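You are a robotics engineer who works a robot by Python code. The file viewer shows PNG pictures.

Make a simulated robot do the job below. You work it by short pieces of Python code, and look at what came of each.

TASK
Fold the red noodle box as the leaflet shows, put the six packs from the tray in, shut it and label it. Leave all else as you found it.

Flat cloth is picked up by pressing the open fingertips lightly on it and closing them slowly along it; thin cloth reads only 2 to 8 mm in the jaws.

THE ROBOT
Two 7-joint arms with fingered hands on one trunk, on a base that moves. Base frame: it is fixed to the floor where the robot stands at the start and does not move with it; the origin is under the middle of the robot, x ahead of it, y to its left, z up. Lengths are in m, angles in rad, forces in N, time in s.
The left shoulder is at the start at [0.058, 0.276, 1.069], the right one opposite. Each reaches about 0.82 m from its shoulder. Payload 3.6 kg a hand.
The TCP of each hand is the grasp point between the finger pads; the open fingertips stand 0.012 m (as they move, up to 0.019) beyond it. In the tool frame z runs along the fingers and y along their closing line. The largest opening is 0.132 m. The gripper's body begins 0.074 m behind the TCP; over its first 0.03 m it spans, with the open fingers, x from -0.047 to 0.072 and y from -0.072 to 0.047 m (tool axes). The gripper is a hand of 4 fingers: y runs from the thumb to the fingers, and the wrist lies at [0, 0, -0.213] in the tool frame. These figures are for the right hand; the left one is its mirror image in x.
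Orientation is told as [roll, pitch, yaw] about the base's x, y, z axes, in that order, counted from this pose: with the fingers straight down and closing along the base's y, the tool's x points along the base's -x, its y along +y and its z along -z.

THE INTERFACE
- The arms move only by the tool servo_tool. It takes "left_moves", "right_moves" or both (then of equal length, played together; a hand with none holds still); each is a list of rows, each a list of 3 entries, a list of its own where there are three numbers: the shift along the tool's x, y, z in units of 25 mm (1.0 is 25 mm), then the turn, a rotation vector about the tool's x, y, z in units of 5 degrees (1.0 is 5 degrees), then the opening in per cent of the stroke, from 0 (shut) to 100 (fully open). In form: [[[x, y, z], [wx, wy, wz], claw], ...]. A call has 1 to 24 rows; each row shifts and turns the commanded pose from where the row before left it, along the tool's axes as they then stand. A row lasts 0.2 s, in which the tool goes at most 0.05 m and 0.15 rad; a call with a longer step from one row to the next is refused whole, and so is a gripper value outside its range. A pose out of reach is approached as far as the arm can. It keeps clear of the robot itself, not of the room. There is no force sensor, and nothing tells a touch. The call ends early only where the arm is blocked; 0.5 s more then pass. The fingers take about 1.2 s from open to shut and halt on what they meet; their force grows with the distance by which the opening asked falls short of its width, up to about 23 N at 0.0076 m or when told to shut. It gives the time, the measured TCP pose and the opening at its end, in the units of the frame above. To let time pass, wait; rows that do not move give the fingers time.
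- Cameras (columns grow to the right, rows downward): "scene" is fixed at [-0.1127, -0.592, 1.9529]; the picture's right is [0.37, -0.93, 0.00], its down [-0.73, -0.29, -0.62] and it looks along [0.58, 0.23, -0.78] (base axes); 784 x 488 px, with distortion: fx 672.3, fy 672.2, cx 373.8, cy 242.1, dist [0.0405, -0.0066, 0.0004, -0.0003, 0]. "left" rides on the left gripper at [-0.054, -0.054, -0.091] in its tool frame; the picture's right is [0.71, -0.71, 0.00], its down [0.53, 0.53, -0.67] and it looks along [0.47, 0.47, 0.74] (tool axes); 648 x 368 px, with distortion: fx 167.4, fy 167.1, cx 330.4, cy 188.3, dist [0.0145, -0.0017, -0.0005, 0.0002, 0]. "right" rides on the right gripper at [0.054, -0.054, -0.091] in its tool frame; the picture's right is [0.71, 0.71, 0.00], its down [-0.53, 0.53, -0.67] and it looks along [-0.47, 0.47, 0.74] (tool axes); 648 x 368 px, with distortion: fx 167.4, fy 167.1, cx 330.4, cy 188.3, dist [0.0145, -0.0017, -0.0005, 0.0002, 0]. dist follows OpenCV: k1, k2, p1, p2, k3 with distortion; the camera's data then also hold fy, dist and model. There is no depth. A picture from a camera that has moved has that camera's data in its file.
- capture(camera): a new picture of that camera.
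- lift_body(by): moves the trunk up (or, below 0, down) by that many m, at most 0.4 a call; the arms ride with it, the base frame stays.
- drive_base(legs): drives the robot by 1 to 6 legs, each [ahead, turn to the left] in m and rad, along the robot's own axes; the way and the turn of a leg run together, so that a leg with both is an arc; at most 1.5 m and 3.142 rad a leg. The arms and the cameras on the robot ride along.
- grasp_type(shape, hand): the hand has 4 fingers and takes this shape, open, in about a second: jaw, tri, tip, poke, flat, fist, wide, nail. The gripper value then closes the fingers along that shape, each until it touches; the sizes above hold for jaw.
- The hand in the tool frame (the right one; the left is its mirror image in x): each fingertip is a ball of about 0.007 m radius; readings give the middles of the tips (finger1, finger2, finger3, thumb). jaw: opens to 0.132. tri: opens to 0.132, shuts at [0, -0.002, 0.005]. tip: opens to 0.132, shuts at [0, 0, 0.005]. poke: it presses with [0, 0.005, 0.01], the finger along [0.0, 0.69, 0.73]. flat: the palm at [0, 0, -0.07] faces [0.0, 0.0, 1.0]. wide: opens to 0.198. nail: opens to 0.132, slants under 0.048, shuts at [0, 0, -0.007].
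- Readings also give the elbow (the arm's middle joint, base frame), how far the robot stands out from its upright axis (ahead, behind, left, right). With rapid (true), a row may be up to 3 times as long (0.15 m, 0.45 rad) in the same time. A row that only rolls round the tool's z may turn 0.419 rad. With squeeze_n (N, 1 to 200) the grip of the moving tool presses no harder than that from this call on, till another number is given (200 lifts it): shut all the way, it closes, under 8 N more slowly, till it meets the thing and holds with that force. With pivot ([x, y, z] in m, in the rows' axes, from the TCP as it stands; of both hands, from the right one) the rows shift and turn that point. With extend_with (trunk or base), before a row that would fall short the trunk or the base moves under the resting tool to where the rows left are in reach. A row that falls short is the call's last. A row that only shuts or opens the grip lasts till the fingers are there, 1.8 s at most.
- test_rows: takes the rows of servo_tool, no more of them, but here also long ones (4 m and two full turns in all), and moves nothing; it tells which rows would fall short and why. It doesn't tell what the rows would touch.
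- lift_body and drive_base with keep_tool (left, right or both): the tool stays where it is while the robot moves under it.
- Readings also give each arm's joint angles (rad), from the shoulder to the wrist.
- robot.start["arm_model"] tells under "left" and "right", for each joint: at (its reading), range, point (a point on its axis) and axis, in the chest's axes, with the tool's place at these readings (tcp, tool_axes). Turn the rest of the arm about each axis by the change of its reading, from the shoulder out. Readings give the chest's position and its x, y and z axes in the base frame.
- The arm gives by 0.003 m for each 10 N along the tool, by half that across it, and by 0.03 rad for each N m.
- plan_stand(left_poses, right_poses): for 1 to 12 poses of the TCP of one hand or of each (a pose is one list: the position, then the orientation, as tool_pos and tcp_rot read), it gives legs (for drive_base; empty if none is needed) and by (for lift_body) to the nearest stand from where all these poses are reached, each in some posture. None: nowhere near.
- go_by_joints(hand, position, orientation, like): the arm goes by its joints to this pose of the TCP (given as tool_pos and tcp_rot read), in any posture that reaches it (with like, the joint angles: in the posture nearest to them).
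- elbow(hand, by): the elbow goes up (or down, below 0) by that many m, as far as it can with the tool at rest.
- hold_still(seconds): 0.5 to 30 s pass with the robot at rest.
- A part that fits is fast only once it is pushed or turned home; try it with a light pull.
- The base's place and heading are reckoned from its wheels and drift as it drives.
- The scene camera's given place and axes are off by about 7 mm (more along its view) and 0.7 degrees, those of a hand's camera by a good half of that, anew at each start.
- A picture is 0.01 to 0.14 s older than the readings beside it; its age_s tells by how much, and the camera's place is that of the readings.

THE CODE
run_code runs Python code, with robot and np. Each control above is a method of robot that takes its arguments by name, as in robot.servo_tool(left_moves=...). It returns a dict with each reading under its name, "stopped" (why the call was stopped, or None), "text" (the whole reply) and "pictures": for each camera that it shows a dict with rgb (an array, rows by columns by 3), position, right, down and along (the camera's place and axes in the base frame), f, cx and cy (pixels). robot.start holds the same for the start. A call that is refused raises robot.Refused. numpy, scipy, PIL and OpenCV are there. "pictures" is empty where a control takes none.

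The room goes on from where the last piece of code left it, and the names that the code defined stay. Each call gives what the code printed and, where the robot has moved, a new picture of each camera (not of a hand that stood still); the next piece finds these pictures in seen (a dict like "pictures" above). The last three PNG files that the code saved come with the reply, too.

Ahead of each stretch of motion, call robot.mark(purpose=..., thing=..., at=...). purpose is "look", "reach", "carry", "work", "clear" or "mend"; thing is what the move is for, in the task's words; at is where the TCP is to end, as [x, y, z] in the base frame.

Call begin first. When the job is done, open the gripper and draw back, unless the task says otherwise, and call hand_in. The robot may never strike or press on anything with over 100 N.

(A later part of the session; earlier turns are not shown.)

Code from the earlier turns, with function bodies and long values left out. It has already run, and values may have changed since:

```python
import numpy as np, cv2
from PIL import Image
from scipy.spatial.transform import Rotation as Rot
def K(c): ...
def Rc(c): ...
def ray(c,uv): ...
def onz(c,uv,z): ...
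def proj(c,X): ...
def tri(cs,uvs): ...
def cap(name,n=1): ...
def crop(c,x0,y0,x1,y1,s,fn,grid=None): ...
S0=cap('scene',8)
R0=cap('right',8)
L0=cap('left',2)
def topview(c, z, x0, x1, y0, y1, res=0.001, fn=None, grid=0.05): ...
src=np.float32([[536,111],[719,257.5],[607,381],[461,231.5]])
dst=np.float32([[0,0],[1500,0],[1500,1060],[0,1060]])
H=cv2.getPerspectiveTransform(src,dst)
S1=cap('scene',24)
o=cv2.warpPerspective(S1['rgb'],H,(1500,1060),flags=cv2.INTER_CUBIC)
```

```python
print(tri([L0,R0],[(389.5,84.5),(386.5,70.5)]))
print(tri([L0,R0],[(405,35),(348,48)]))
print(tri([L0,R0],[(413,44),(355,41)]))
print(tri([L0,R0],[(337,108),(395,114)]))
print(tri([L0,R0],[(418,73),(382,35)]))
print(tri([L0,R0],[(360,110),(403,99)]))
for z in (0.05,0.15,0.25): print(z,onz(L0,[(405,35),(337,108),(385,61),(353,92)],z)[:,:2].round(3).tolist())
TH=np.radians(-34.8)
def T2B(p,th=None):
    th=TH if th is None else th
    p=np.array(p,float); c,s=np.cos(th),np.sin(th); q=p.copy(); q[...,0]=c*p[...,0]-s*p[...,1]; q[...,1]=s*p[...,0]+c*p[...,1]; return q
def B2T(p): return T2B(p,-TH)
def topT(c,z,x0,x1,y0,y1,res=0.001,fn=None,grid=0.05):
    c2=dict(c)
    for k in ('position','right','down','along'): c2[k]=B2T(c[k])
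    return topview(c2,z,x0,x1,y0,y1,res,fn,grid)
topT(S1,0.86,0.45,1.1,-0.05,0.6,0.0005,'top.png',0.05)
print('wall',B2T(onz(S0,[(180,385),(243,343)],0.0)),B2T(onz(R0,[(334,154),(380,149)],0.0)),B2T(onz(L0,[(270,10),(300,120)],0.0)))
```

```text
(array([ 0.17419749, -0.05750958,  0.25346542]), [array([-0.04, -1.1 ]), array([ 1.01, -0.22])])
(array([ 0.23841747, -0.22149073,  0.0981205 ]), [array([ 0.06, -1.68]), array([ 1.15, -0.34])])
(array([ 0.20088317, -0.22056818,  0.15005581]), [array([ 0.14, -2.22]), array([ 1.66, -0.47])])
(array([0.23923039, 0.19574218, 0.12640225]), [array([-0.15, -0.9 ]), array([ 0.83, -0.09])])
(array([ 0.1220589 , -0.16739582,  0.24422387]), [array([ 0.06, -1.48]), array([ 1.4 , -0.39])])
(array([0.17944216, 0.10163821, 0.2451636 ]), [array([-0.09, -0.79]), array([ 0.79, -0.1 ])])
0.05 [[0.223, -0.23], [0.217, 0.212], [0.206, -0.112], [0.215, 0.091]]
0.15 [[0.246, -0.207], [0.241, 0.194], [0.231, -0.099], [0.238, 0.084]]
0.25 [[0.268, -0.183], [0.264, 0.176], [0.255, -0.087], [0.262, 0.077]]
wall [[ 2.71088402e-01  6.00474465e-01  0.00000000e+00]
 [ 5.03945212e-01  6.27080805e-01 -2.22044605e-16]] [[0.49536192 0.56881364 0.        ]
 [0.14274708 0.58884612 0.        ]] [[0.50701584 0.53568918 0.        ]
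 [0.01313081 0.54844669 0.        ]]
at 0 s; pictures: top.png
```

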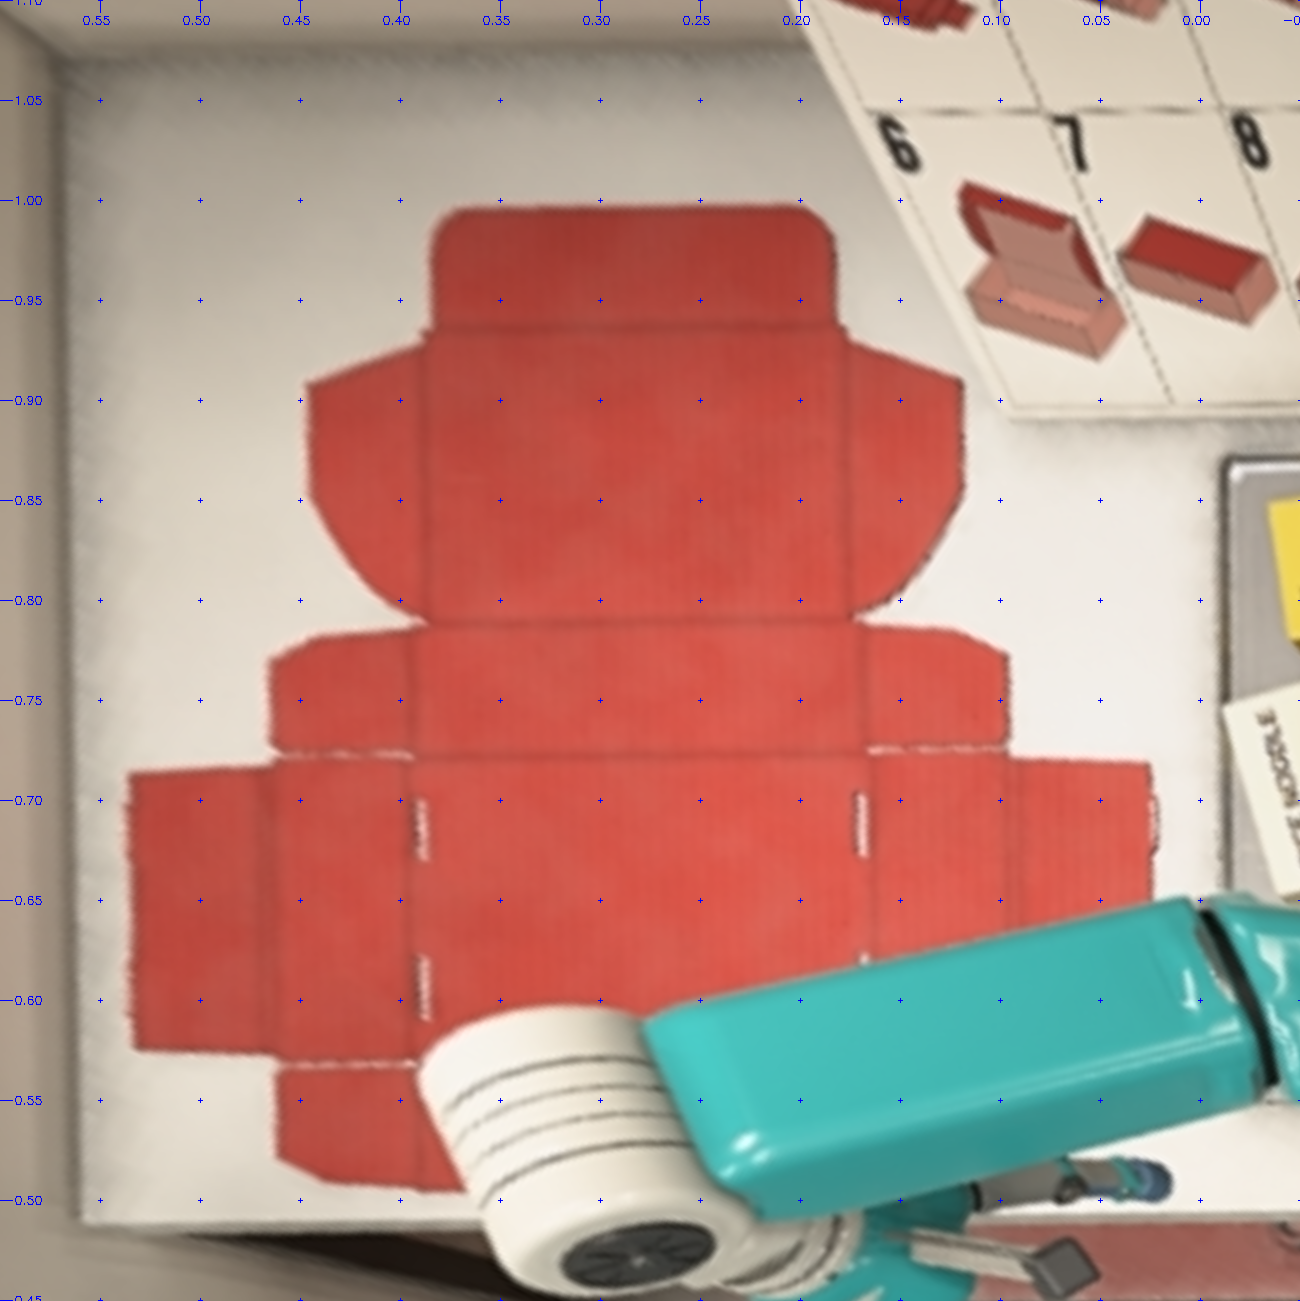

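```python
for z in (0.0,0.15,0.3): print(z,B2T(onz(R0,[(305,10),(315,75),(331,150)],z)).round(3).tolist())
print('handle',B2T(tri([S0,R0],[(331,378),(296,118)])[0]),tri([S0,R0],[(331,378),(296,118)])[1])
print('edge',B2T(onz(R0,[(247,0),(290,120),(336,260)],0.857)).round(3))
AM=robot.start['arm_model']
def fk(hand,q,chest=None):
    m=AM[hand]; T=np.eye(4); pts=[]
    for i in range(7):
        p=np.array(m['point'][i]); a=np.array(m['axis'][i]); a=a/np.linalg.norm(a)
        pts.append(T[:3,:3]@p+T[:3,3])
        R=Rot.from_rotvec(a*(q[i]-m['at'][i])).as_matrix()
        Ti=np.eye(4); Ti[:3,:3]=R; Ti[:3,3]=p-R@p; T=T@Ti
    pos=T[:3,:3]@np.array(m['tcp'])+T[:3,3]; R=T[:3,:3]@np.array(m['tool_axes']).T
    pts=np.array(pts)
    if chest is not None:
        cp,cR=chest; pos=cp+cR@pos; R=cR@R; pts=cp+pts@cR.T
    return pos,R,pts
R_DOWN=np.diag([-1.,1,-1])
def rpy2R(r): return Rot.from_euler('xyz',r).as_matrix()@R_DOWN
def R2rpy(R): return Rot.from_matrix(R@R_DOWN.T).as_euler('xyz')
def chest_of(r): return np.array(r['chest position']),np.array(r['chest axes']).T
ST=robot.start
for h in ('left','right'):
    p,R,pts=fk(h,ST[h+'_joint angles'],chest_of(ST)); print(p,R2rpy(R),pts.round(3).tolist())
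# reach tests
def tpose(u,v,z,yaw=0): 
    return list(T2B([u,v,z]))+[0,0,TH+yaw]
print(robot.plan_stand(left_poses=[tpose(0.62,0.3,0.87),tpose(0.72,0.42,0.87)],right_poses=[tpose(0.62,0.22,0.87),tpose(0.76,0.12,0.87),tpose(0.8,-0.09,0.87)]))
```

```text
0.0 [[0.505, -0.211, 0.0], [0.519, 0.043, 0.0], [0.512, 0.53, 0.0]]
0.15 [[0.492, -0.196, 0.15], [0.504, 0.024, 0.15], [0.498, 0.449, 0.15]]
0.3 [[0.479, -0.182, 0.3], [0.49, 0.006, 0.3], [0.485, 0.367, 0.3]]
handle [0.53540655 0.05536328 0.64950273] [array([-0.15,  0.16]), array([-0.14,  0.07])]
edge [[ 0.496 -0.147  0.857]
 [ 0.493 -0.007  0.857]
 [ 0.497  0.534  0.857]]
[0.41045995 0.0736587  1.02705604] [0.00083054 0.00087206 0.0002492 ] [[0.035, 0.215, 1.047], [0.057, 0.276, 1.069], [0.144, 0.303, 1.088], [0.354, 0.34, 1.143], [0.391, 0.259, 1.179], [0.411, 0.073, 1.24], [0.411, 0.074, 1.185]]
[ 0.32710934 -0.25896911  1.06561207] [-0.00098716  0.00037618  0.00151944] [[0.035, -0.215, 1.047], [0.057, -0.277, 1.065], [0.112, -0.35, 1.083], [0.258, -0.504, 1.142], [0.296, -0.433, 1.195], [0.327, -0.259, 1.278], [0.327, -0.259, 1.223]]
{'stopped': None, 'text': 'legs: [[0.0, 0.244], [0.3092, 0.0], [0.0, -0.768]]\nby: -0.1', 'legs': [[0.0, 0.244], [0.3092, 0.0], [0.0, -0.768]], 'by': -0.1, 'pictures': {}}
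at 0 s; pictures: scene
```

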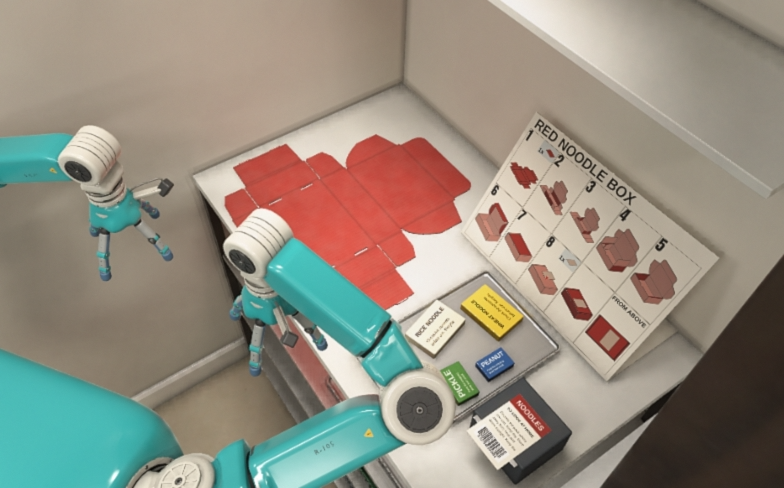

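```python
print('head',tri([L0,R0],[(504,219),(548,171)]))
def simlegs(legs,start=(-0.0039,-0.0027,-0.005)):
    x,y,h=start; out=[]
    for d,t in legs:
        for i in range(20):
            h+=t/40; x+=d/20*np.cos(h); y+=d/20*np.sin(h); h+=t/40; out.append((x,y,h))
    return np.array(out)
for legs in ([[0.2,-0.468]],[[0.03,-0.15],[0.175,-0.30]],[[0.05,-0.2],[0.15,-0.25]]):
    o=simlegs(legs)
    def w(p): return B2T(np.stack([o[:,0]+np.cos(o[:,2])*p[0]-np.sin(o[:,2])*p[1],o[:,1]+np.sin(o[:,2])*p[0]+np.cos(o[:,2])*p[1]],1))
    print(legs,B2T(o[-1,:2]).round(3),np.degrees(o[-1,2]-TH).round(1),'elbowL v',w((0.358,0.345))[:,1].max().round(3),w((0.358,0.345))[[0,-1],1].round(3),'elbowR',w((0.262,-0.5))[-1].round(3),'corner',w((0.245,-0.222))[:,0].max().round(3))
for px in [(318,263),(311,280),(300,300)]: pass
print(B2T(onz(S1,[(180,391),(243,360),(180,381),(243,349)],0.0)).round(3))
crop(S1,100,300,300,440,6,'a.png',10)
```

```text
head (array([ 0.1675826 , -0.01633064,  0.97284845]), [array([-0.01, -0.03]), array([0.05, 0.02])])
[[0.2, -0.468]] [0.183 0.067] 7.7 elbowL v 0.495 [0.486 0.457] elbowR [ 0.51  -0.393] corner 0.456
[[0.03, -0.15], [0.175, -0.3]] [0.191 0.063] 8.7 elbowL v 0.483 [0.483 0.458] elbowR [ 0.526 -0.392] corner 0.467
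[[0.05, -0.2], [0.15, -0.25]] [0.186 0.061] 8.7 elbowL v 0.484 [0.483 0.456] elbowR [ 0.521 -0.394] corner 0.462
[[ 0.263  0.581 -0.   ]
 [ 0.476  0.57   0.   ]
 [ 0.277  0.613  0.   ]
 [ 0.494  0.607  0.   ]]
at 0 s; pictures: a.png
```

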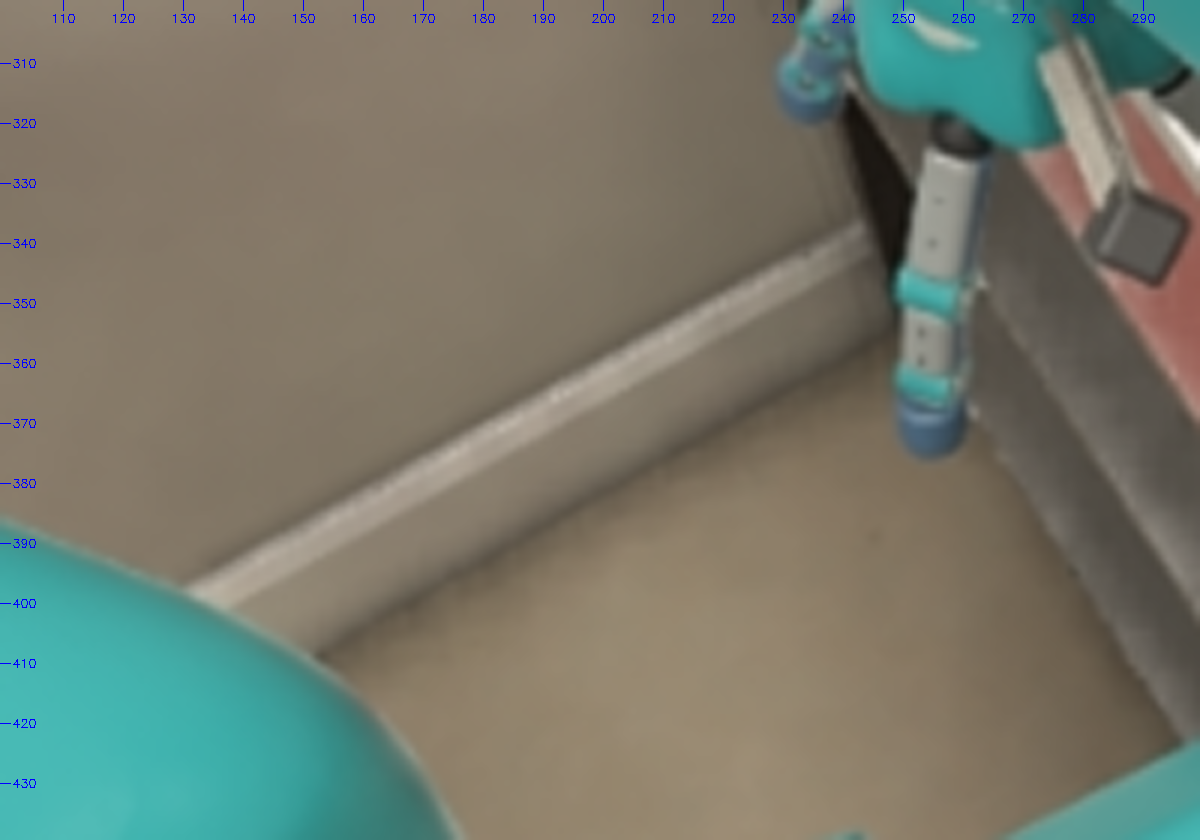

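```python
robot.mark(purpose="reach",thing="red noodle box",at=[0.59,-0.16,1.03])
r=robot.drive_base(legs=[[0.04,-0.15],[0.165,-0.30]])
print(r['text'])
```

```text
clock: 2.5
left_tool_pos: [0.609, -0.1488, 1.0266]
left_tcp_rot: [-0.001, 0.001, -0.438]
left_opening: 0.1321
left_shape: jaw
left_fingertips: [[-0.0724, 0.0003, 0.0048], [-0.0003, 0.0727, 0.0057], [0.0732, -0.0002, 0.0057], [-0.0012, -0.0729, 0.0051]]
left_joint angles: [1.766, 0.672, -0.976, 1.689, -1.306, 1.887, -0.105]
left_elbow: [0.6717, 0.1162, 1.1437]
right_tool_pos: [0.3928, -0.4158, 1.0642]
right_tcp_rot: [0.0, 0.002, -0.439]
right_opening: 0.1316
right_shape: jaw
right_fingertips: [[0.0715, 0.0003, 0.0056], [-0.0005, 0.0723, 0.0044], [-0.0723, -0.0003, 0.005], [-0.0003, -0.0729, 0.0051]]
right_joint angles: [1.56, 1.255, -0.646, 2.117, 2.133, -2.012, -0.178]
right_elbow: [0.2258, -0.6096, 1.1433]
trunk travel left (down, up): [-0.325, 0.351]
robot x, y, heading: [0.2095, -0.0378, -0.443]
stands out: [0.493, 0.253, 0.405, 0.575]
chest position: [0.2208, -0.0483, 1.0478]
chest axes: [[0.9024, -0.4236, -0.0785], [0.4249, 0.9052, -0.0003], [0.0712, -0.033, 0.9969]]
at 2 s; pictures: scene, right, left
```

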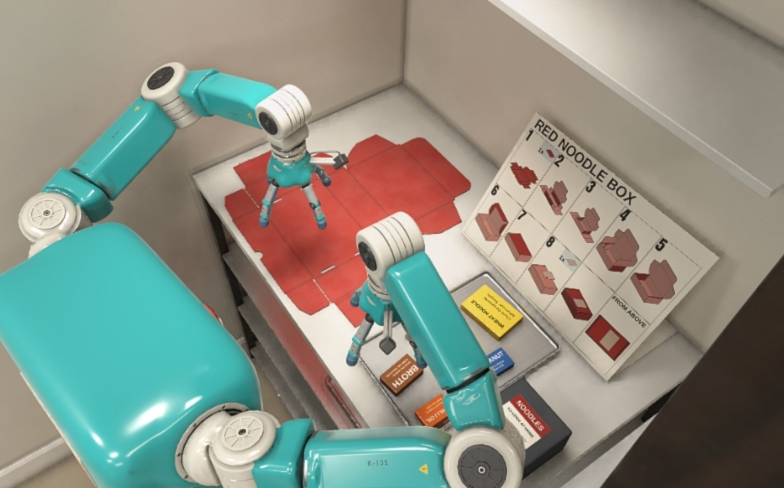

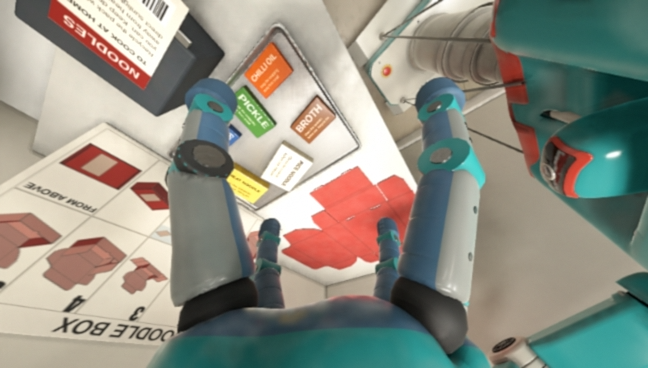

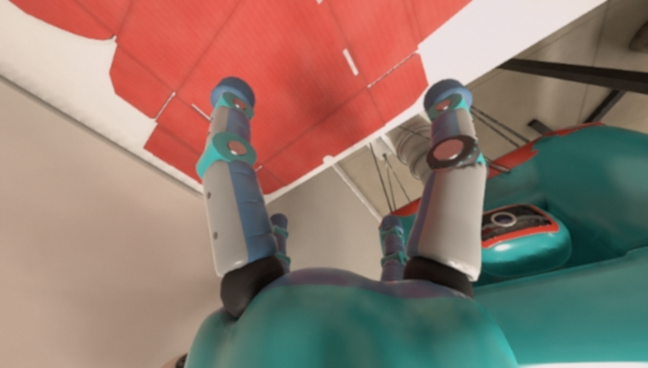

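```python
STATE=r
S2=cap('scene',10); R2=cap('right',8); L2=cap('left',8)
crop(S2,190,110,490,440,5,'a.png',10)
crop(L2,0,0,540,230,3,'b.png',20)
crop(R2,200,10,430,290,6,'c.png',10)
```

```text
at 2 s; pictures: a.png, b.png, c.png
```

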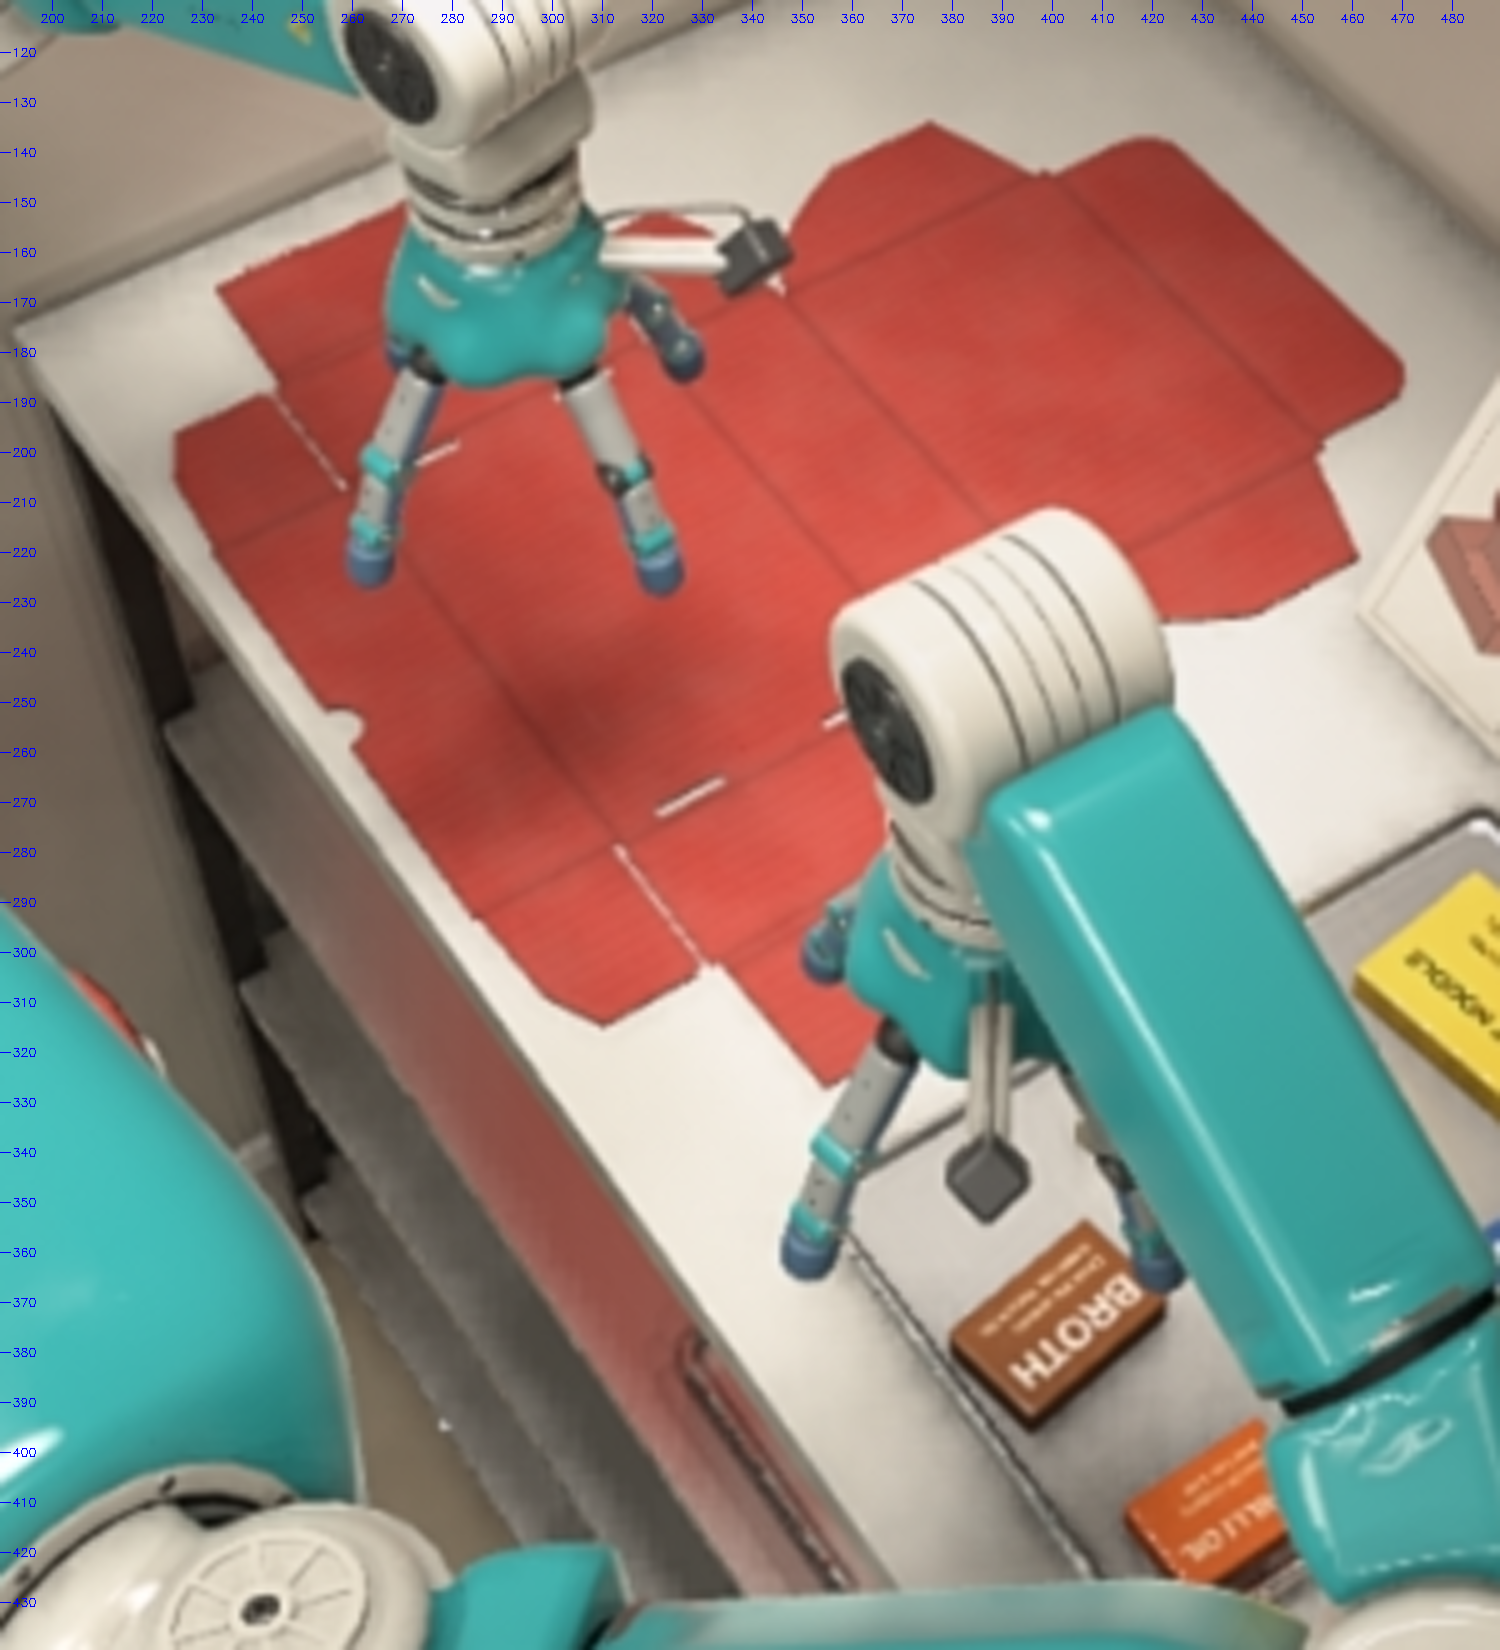

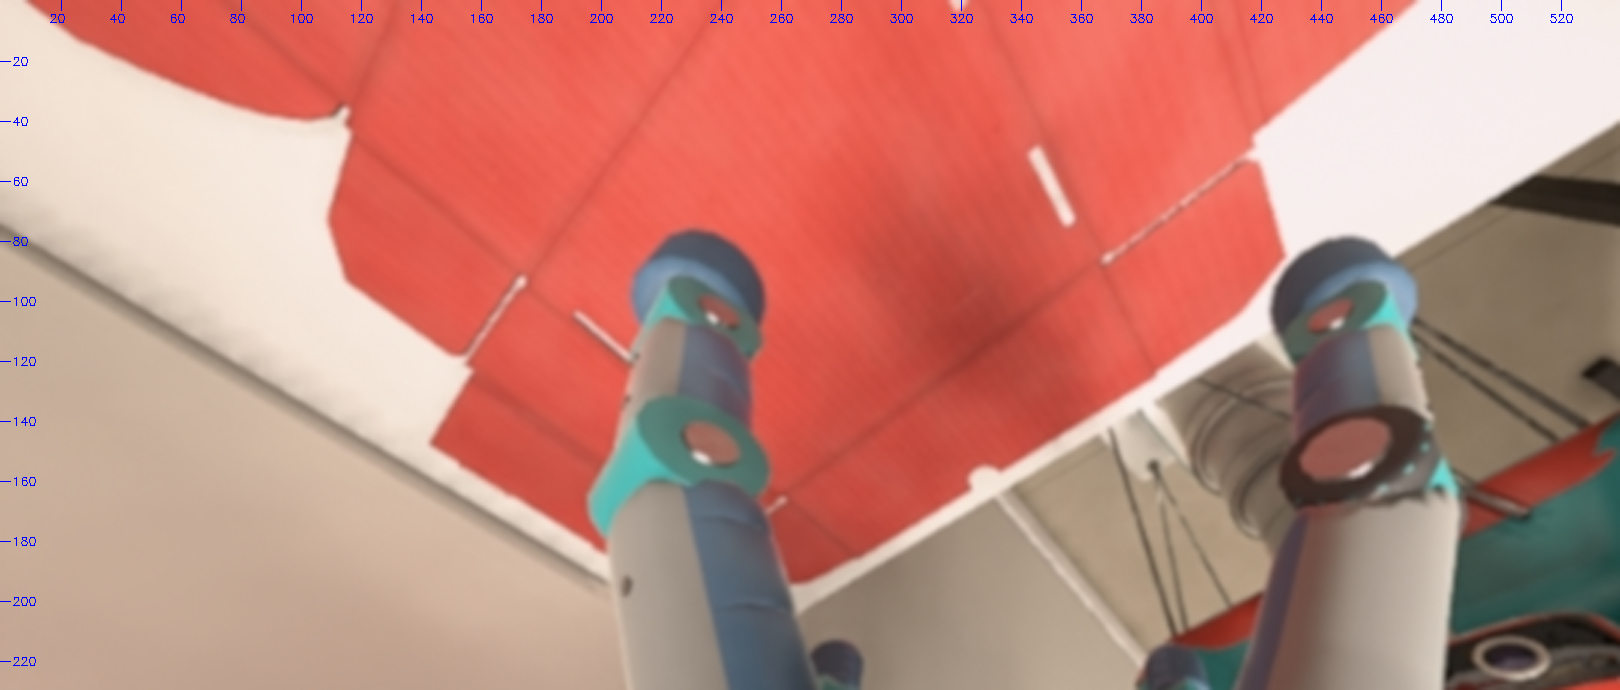

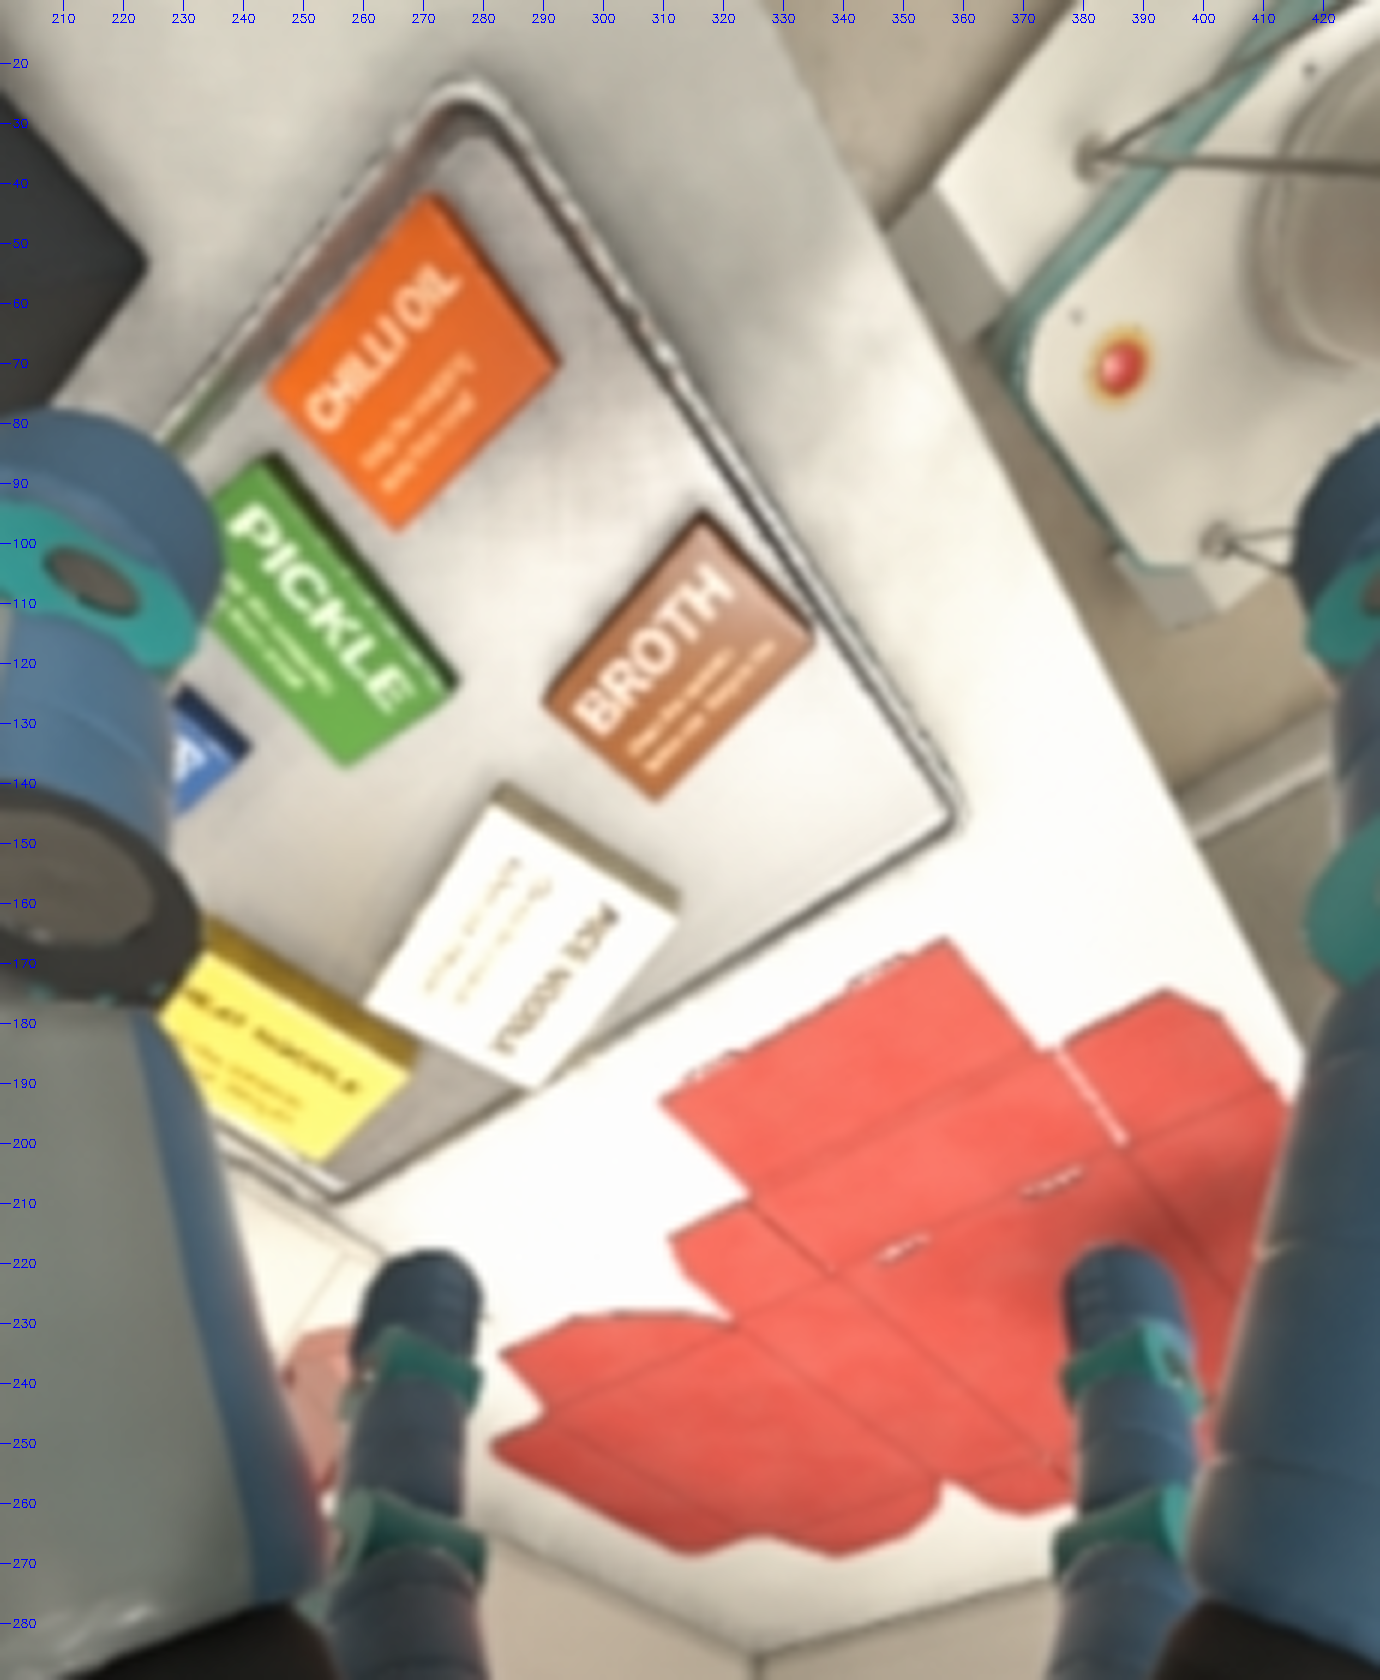

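```python
from scipy.optimize import least_squares
def cp(X,Y,x0,y0,s): return (x0+X/s-0.5,y0+Y/s-0.5)
s_=lambda X,Y:cp(X,Y,190,110,5); l_=lambda X,Y:cp(X,Y,0,0,3); r_=lambda X,Y:cp(X,Y,200,10,6)
CAL={'scene':np.zeros(6),'left':np.zeros(6),'right':np.zeros(6)}
def corr(c,name,d=None):
    d=CAL[name] if d is None else d
    R=Rc(c); c2=dict(c); c2['position']=np.array(c['position'])+R@d[:3]
    R2_=R@Rot.from_rotvec(d[3:]).as_matrix(); c2['right'],c2['down'],c2['along']=R2_.T; return c2
cams={'S':(S2,'scene'),'L2':(L2,'left'),'R2':(R2,'right')}
flat={
'liB':{'S':s_(480,170),'L2':l_(430,443)},
'BL':{'S':s_(650,346),'L2':l_(523,278)},
'FL':{'S':s_(346,490),'L2':l_(785,499)},
'FR':{'S':s_(617,847),'L2':l_(1103,262),'R2':r_(1126,1144)},
'sl1':{'S':s_(658,813),'L2':l_(1070,225),'R2':r_(1080,1170)},
'sl2':{'S':s_(723,780),'L2':l_(1034,148),'R2':r_(1022,1194)},
'earFR':{'S':s_(605,1026),'L2':l_(1286,255),'R2':r_(1166,988)},
'riF':{'S':s_(826,1088),'R2':r_(946,936)},
'riB':{'S':s_(1120,915),'R2':r_(657,1102)},
'dustR':{'S':s_(1359,558),'R2':r_(498,1355)},
'earBL':{'S':s_(660,210),'L2':l_(346,279)},
'sl3':{'S':s_(611,371),'L2':l_(576,314)},
'earBR':{'S':s_(1128,736),'R2':r_(667,1237)},
}
free={'brB':{'S':s_(1086,1220),'R2':r_(656,803)},'brC':{'S':s_(951,1333),'R2':r_(816,641)},'brD':{'S':s_(1030,1416),'R2':r_(703,516)},
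'rice1':{'S':(436.5,299),'R2':r_(535,1092)},'rice2':{'S':(464.3,318),'R2':r_(362,1004)},'rice3':{'S':(433,353),'R2':r_(492,803)},'rice4':{'S':(404.5,333),'R2':r_(681,912)}}
def tips(r,h): 
    R=rpy2R(r[h+'_tcp_rot']); return np.array(r[h+'_tool_pos'])+np.array(r[h+'_fingertips'])@R.T
tl,tr=tips(STATE,'left'),tips(STATE,'right')
print(proj(S2,tl).round(1),proj(S2,tr).round(1)); print(proj(L2,tl).round(1),proj(R2,tr).round(1))
known=[(tl[2],'S',s_(370,566),0.7),(tl[3],'S',s_(660,573),0.7),(tl[0],'S',s_(683,360),0.7),(tr[0],'S',s_(808,1254),0.7),(tr[3],'S',s_(1160,1266),0.7),(tr[1],'S',s_(827,958),0.7)]
def run_ba():
    fk_=list(flat); fr=list(free)
    x0=np.r_[np.zeros(18),0.858,np.concatenate([onz(S2,[flat[k]['S']],0.858)[0,:2] for k in fk_]),np.concatenate([onz(S2,[free[k]['S']],0.88)[0] for k in fr])]
    def res(x):
        d={'scene':x[:6],'left':x[6:12],'right':x[12:18]}
        cc={k:corr(c,n,d[n]) for k,(c,n) in cams.items()}
        o=[x[:3]/0.008,x[3:6]/0.010,x[6:9]/0.0025,x[9:12]/0.005,x[12:15]/0.0025,x[15:18]/0.005]
        for i,k in enumerate(fk_):
            X=[x[19+2*i],x[20+2*i],x[18]]
            for cn,uv in flat[k].items(): o.append((proj(cc[cn],X)[0]-uv)/0.4)
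        b=19+2*len(fk_)
        for i,k in enumerate(fr):
            for cn,uv in free[k].items(): o.append((proj(cc[cn],x[b+3*i:b+3*i+3])[0]-uv)/0.5)
        for X,cn,uv,s in known: o.append((proj(cc[cn],X)[0]-uv)/s)
        return np.concatenate(o)
    s=least_squares(res,x0); x=s.x; cov=np.linalg.inv(s.jac.T@s.jac)
    print('rms',np.sqrt(np.mean(s.fun**2)),'z',x[18],np.sqrt(cov[18,18])); print(x[:18].reshape(3,6).round(4))
    for i,k in enumerate(fk_): print(k,B2T(x[19+2*i:21+2*i]).round(4))
    b=19+2*len(fk_)
    for i,k in enumerate(fr): print(k,B2T(x[b+3*i:b+3*i+3]).round(4))
    CAL['scene'],CAL['left'],CAL['right']=x[:6],x[6:12],x[12:18]
    return s
s=run_ba(); print(s.fun[-12:].round(1))
```

```text
[[325.9 182.6]
 [272.4 181.5]
 [264.9 223. ]
 [322.4 223.8]] [[354.7 360. ]
 [358.  302.2]
 [422.6 304.6]
 [423.7 362.6]]
[[233.6 106.9]
 [275.8 222.2]
 [385.2 222.5]
 [427.  103.9]] [[424.8 100.3]
 [383.6 221.1]
 [273.5 220.2]
 [227.3  98.4]]
rms 0.553384892580728 z 0.8450113873823332 0.002228895150672567
[[ 0.0057 -0.0042 -0.0012 -0.004  -0.0023 -0.0031]
 [ 0.0001  0.002  -0.0008 -0.001  -0.0004 -0.0118]
 [ 0.0004  0.0002  0.0018  0.0027  0.0033  0.0005]]
liB [0.7188 0.5453]
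BL [0.7285 0.403 ]
FL [0.5728 0.401 ]
FR [0.5763 0.1696]
sl1 [0.5984 0.1752]
sl2 [0.6297 0.1748]
earFR [0.5301 0.0986]
riF [0.587  0.0283]
riB [0.7274 0.0315]
dustR [0.9208 0.1266]
earBL [0.776  0.4745]
sl3 [0.7061 0.3988]
earBR [0.7815 0.1026]
brB [ 0.6333 -0.0787  0.8594]
brC [ 0.5639 -0.0924  0.8664]
brD [ 0.5699 -0.1343  0.8659]
rice1 [ 0.7445 -0.018   0.8709]
rice2 [ 0.7604 -0.0841  0.8755]
rice3 [ 0.6664 -0.1123  0.8777]
rice4 [ 0.657  -0.0381  0.8513]
[ 0.1 -0.5 -0.8 -1.2 -1.9  0.7  1.5 -0.7 -0.8 -0.1  1.4  1.3]
at 2 s; pictures: none, as the robot has not moved
```

```python
ZT=0.844
RT=Rot.from_euler('z',TH).as_matrix()   # table axes in base
def ori(yaw=0,tilt=0,az=0):
    """tool orientation in TABLE frame: fingers down, yawed (deg), then tilted by tilt toward azimuth az (0 = +u, 90 = +v)"""
    R=Rot.from_euler('z',yaw,degrees=True).as_matrix()@R_DOWN
    a=np.radians(az); ax=np.array([np.sin(a),-np.cos(a),0])
    return Rot.from_rotvec(ax*np.radians(tilt)).as_matrix()@R
def ik(hand,pT,RTt,chest,q0,elb=None,w=0.05):
    p=T2B(pT); R=RT@RTt; rg=np.array(AM[hand]['range'])
    def f(q):
        pp,RR,pts=fk(hand,q,chest)
        o=[pp-p,0.3*Rot.from_matrix(RR@R.T).as_rotvec()]
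        if elb is not None: o.append(w*(pts[3]-T2B(elb)))
        else: o.append(0.003*(q-q0))
        return np.concatenate(o)
    s=least_squares(f,np.clip(q0,rg[:,0]+.03,rg[:,1]-.03),bounds=(rg[:,0]+.02,rg[:,1]-.02))
    pp,RR,pts=fk(hand,s.x,chest)
    return s.x,np.linalg.norm(s.fun[:6]),B2T(pts)
ch=chest_of(STATE); print(B2T(ch[0]))
for dz in (0.12,0.2,0.28):
    c2=(ch[0]+[0,0,dz],ch[1]); print('lift',dz)
    for h,p,R,e in [('left',(0.41,0.33,0.84),ori(0),(0.2,0.35,0.9)),('left',(0.55,0.33,0.9),ori(0),(0.2,0.35,0.9)),('left',(0.55,0.33,0.97),ori(0),(0.2,0.35,0.9)),('left',(0.6,0.45,0.9),ori(0),(0.2,0.35,0.9)),
        ('right',(0.63,0.23,0.85),ori(0),(0.4,-0.1,1.0)),('right',(0.72,0.1,0.85),ori(0),(0.4,-0.1,1.0)),('right',(0.8,-0.1,0.86),ori(0),(0.4,-0.1,1.0))]:
        q,err,pts=ik(h,p,R,c2,np.array(STATE[h+'_joint angles']),e,0.01)
        print(h,p,'err %.4f'%err,'elbow',pts[3].round(3),q.round(2))
```

```text
[0.20887521 0.08635205 1.0478    ]
lift 0.12
left (0.41, 0.33, 0.84) err 0.0000 elbow [0.289 0.573 0.953] [ 0.46  0.75 -0.78  2.48 -2.25  1.99 -0.38]
left (0.55, 0.33, 0.9) err 0.0000 elbow [0.392 0.549 1.008] [ 0.84  0.67 -0.69  2.05 -2.03  1.99 -0.53]
left (0.55, 0.33, 0.97) err 0.0000 elbow [0.42  0.564 1.072] [ 1.04  0.77 -0.71  2.08 -1.77  1.99 -0.4 ]
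left (0.6, 0.45, 0.9) err 0.0000 elbow [0.362 0.578 1.01 ] [ 0.74  0.76 -0.43  1.81 -2.1   1.99 -0.98]
right (0.63, 0.23, 0.85) err 0.0000 elbow [ 0.473 -0.004  0.994] [ 0.99 -0.31 -0.4   1.07  0.22 -1.91 -0.57]
right (0.72, 0.1, 0.85) err 0.0000 elbow [ 0.499 -0.064  0.973] [ 0.91 -0.13 -0.14  1.21  0.11 -1.99 -0.92]
right (0.8, -0.1, 0.86) err 0.0000 elbow [ 0.538 -0.184  0.982] [ 0.88  0.26  0.    1.21  0.3  -1.99 -1.23]
lift 0.2
left (0.41, 0.33, 0.84) err 0.0000 elbow [0.19  0.495 0.961] [ 0.09  0.46 -0.6   2.29 -2.73  1.99 -0.88]
left (0.55, 0.33, 0.9) err 0.0000 elbow [0.345 0.51  1.016] [ 0.59  0.49 -0.6   1.95 -2.38  1.99 -0.78]
left (0.55, 0.33, 0.97) err 0.0000 elbow [0.387 0.546 1.079] [ 0.81  0.65 -0.68  2.04 -2.07  1.99 -0.55]
left (0.6, 0.45, 0.9) err 0.0000 elbow [0.336 0.521 1.017] [ 0.56  0.5  -0.26  1.71 -2.48  1.99 -1.24]
right (0.63, 0.23, 0.85) err 0.0000 elbow [ 0.459 -0.004  1.061] [ 0.92 -0.34 -0.4   0.88  0.15 -1.68 -0.62]
right (0.72, 0.1, 0.85) err 0.0000 elbow [ 0.476 -0.054  1.038] [ 0.84 -0.21 -0.05  1.04 -0.05 -1.76 -1.01]
right (0.8, -0.1, 0.86) err 0.0000 elbow [ 0.512 -0.108  1.046] [ 0.88 -0.05  0.52  1.06 -0.3  -1.76 -1.58]
lift 0.28
left (0.41, 0.33, 0.84) err 0.0000 elbow [0.164 0.481 1.036] [ 0.01  0.43 -0.63  2.06 -2.84  1.73 -0.99]
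left (0.55, 0.33, 0.9) err 0.0000 elbow [0.288 0.427 1.037] [ 0.35  0.19 -0.39  1.78 -2.84  1.93 -1.19]
left (0.55, 0.33, 0.97) err 0.0001 elbow [0.338 0.502 1.087] [ 0.56  0.46 -0.58  1.93 -2.43  1.99 -0.82]
left (0.6, 0.45, 0.9) err 0.0000 elbow [0.316 0.455 1.056] [ 0.45  0.25 -0.09  1.54 -2.84  1.87 -1.52]
right (0.63, 0.23, 0.85) err 0.0001 elbow [0.464 0.016 1.166] [ 1.03 -0.38 -0.41  0.41  0.21 -1.31 -0.64]
right (0.72, 0.1, 0.85) err 0.0000 elbow [ 0.482 -0.054  1.123] [ 0.86 -0.2  -0.04  0.72 -0.04 -1.46 -1.  ]
right (0.8, -0.1, 0.86) err 0.0000 elbow [ 0.516 -0.124  1.125] [ 0.87  0.01  0.48  0.76 -0.24 -1.49 -1.51]
at 2 s; pictures: none, as the robot has not moved
```

```python
def show(r):
    global STATE
    STATE=r
    if r.get('stopped'): print('STOPPED:',r['stopped'])
    for h in ('left','right'):
        R=RT.T@rpy2R(r[h+'_tcp_rot'])
        print(h,'p',B2T(r[h+'_tool_pos']).round(4),'z',R[:,2].round(2),'y',R[:,1].round(2),'open',r[h+'_opening'],'elb',B2T(r[h+'_elbow']).round(3),'q',np.round(r[h+'_joint angles'],2))
    print('chest',B2T(r['chest position']).round(3),'t',r['clock'])
    keys=[k for k in r if k not in robot.start]
    for k in keys: print(k,r[k])
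    extra=[l for l in r['text'].split('\n') if not any(l.startswith(k+':') for k in r)]
    if extra: print('TEXT:',extra)
robot.mark(purpose="reach",thing="red noodle box",at=list(STATE['left_tool_pos']))
r=robot.lift_body(by=0.07,keep_tool='both'); show(r)
```

```text
left p [0.5858 0.2259 1.0254] z [-0. -0. -1.] y [-0.17  0.99 -0.  ] open 0.1321 elb [0.48  0.487 1.176] q [ 1.61  0.65 -1.05  1.76 -1.42  1.78 -0.11]
right p [ 0.5602 -0.1155  1.0633] z [-0. -0. -1.] y [-0.17  0.99  0.  ] open 0.1316 elb [ 0.525 -0.384  1.176] q [ 1.35  1.26 -0.69  2.23  1.97 -1.89 -0.21]
chest [0.201 0.085 1.117] t 4.2
at 4 s; pictures: scene
```

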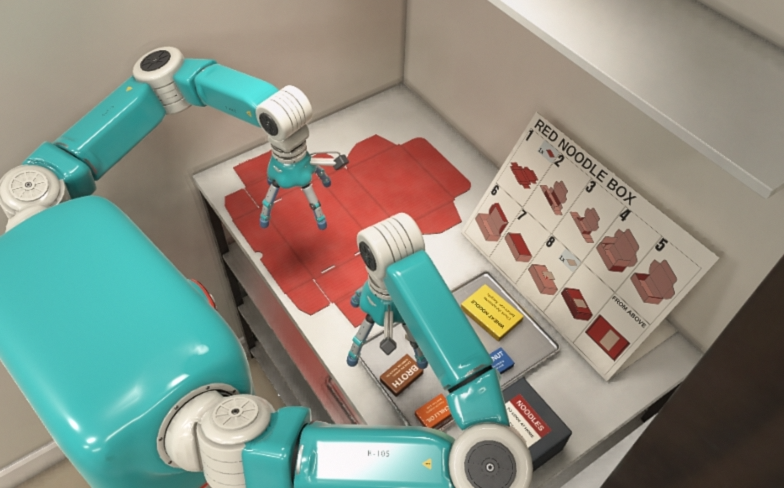

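```python
r=robot.lift_body(by=0.16,keep_tool='both'); show(r)
print(r['stands out'],r['chest axes'],r['trunk travel left (down, up)'])
t=robot.test_rows(left_moves=[[[0,0,2],[0,0,0],100]]*2); print(t)
```

```text
left p [0.5858 0.2247 1.0252] z [-0. -0. -1.] y [-0.17  0.99 -0.  ] open 0.1321 elb [0.469 0.488 1.249] q [ 1.34  0.58 -1.26  1.76 -1.71  1.55 -0.15]
right p [ 0.56   -0.1158  1.0636] z [-0. -0. -1.] y [-0.17  0.99  0.  ] open 0.1316 elb [ 0.505 -0.401  1.257] q [ 1.    1.2  -0.92  2.33  1.51 -1.64 -0.26]
chest [0.193 0.083 1.277] t 7.2
[0.493, 0.261, 0.407, 0.594] [[0.9053, -0.4248, -0.0046], [0.4248, 0.9053, 0.0], [0.0042, -0.002, 1.0]] [-0.555, 0.121]
{'stopped': None, 'text': 'every row is in reach\nleft fingertips at the last pose, as now bent (base frame): [[0.675, -0.181, 0.923], [0.64, -0.083, 0.923], [0.543, -0.119, 0.923], [0.578, -0.216, 0.923]]', 'every row is in reach': '', 'left fingertips at the last pose, as now bent (base frame)': [[0.675, -0.181, 0.923], [0.64, -0.083, 0.923], [0.543, -0.119, 0.923], [0.578, -0.216, 0.923]], 'pictures': {}}
at 7 s; pictures: scene
```

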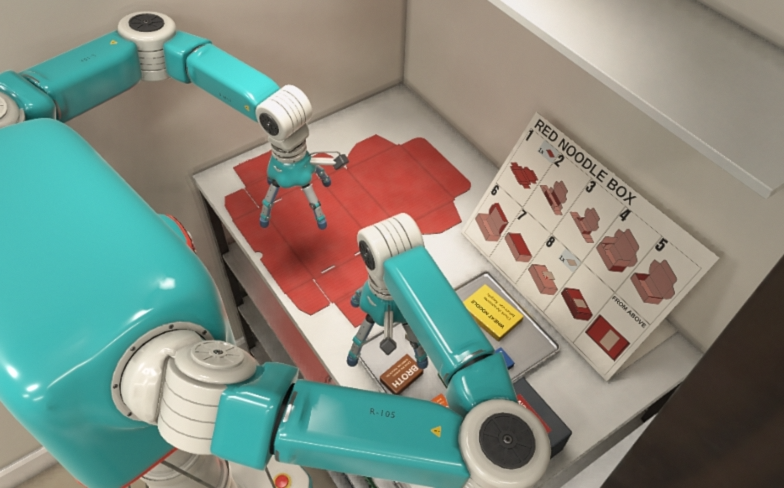

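```python
robot.mark(purpose="reach",thing="red noodle box",at=list(STATE['left_tool_pos']))
r=robot.elbow(hand='left',by=-0.12); show(r)
r=robot.elbow(hand='right',by=-0.11); show(r)
S3=cap('scene',6)
topT(corr(S3,'scene'),0.844,0.42,1.1,-0.4,0.6,0.0007,'top.png',0.05)
```

```text
left p [0.5872 0.2243 1.0262] z [-0. -0. -1.] y [-0.17  0.99 -0.  ] open 0.1321 elb [0.442 0.452 1.134] q [ 0.98  0.35 -0.79  1.75 -2.09  2.   -0.3 ]
right p [ 0.5602 -0.1169  1.0641] z [-0. -0. -1.] y [-0.17  0.99  0.  ] open 0.1316 elb [ 0.505 -0.401  1.257] q [ 1.    1.2  -0.92  2.33  1.51 -1.64 -0.26]
chest [0.193 0.083 1.277] t 8.4
left p [0.5873 0.2242 1.0263] z [-0. -0. -1.] y [-0.17  0.99 -0.  ] open 0.1321 elb [0.442 0.453 1.137] q [ 0.98  0.35 -0.79  1.75 -2.09  1.99 -0.3 ]
right p [ 0.5603 -0.1168  1.064 ] z [-0.  0. -1.] y [-0.17  0.99  0.  ] open 0.1316 elb [ 0.495 -0.374  1.165] q [ 0.71  0.94 -0.52  2.31  1.39 -2.   -0.31]
chest [0.194 0.085 1.278] t 9.4
at 9 s; pictures: scene, top.png
```

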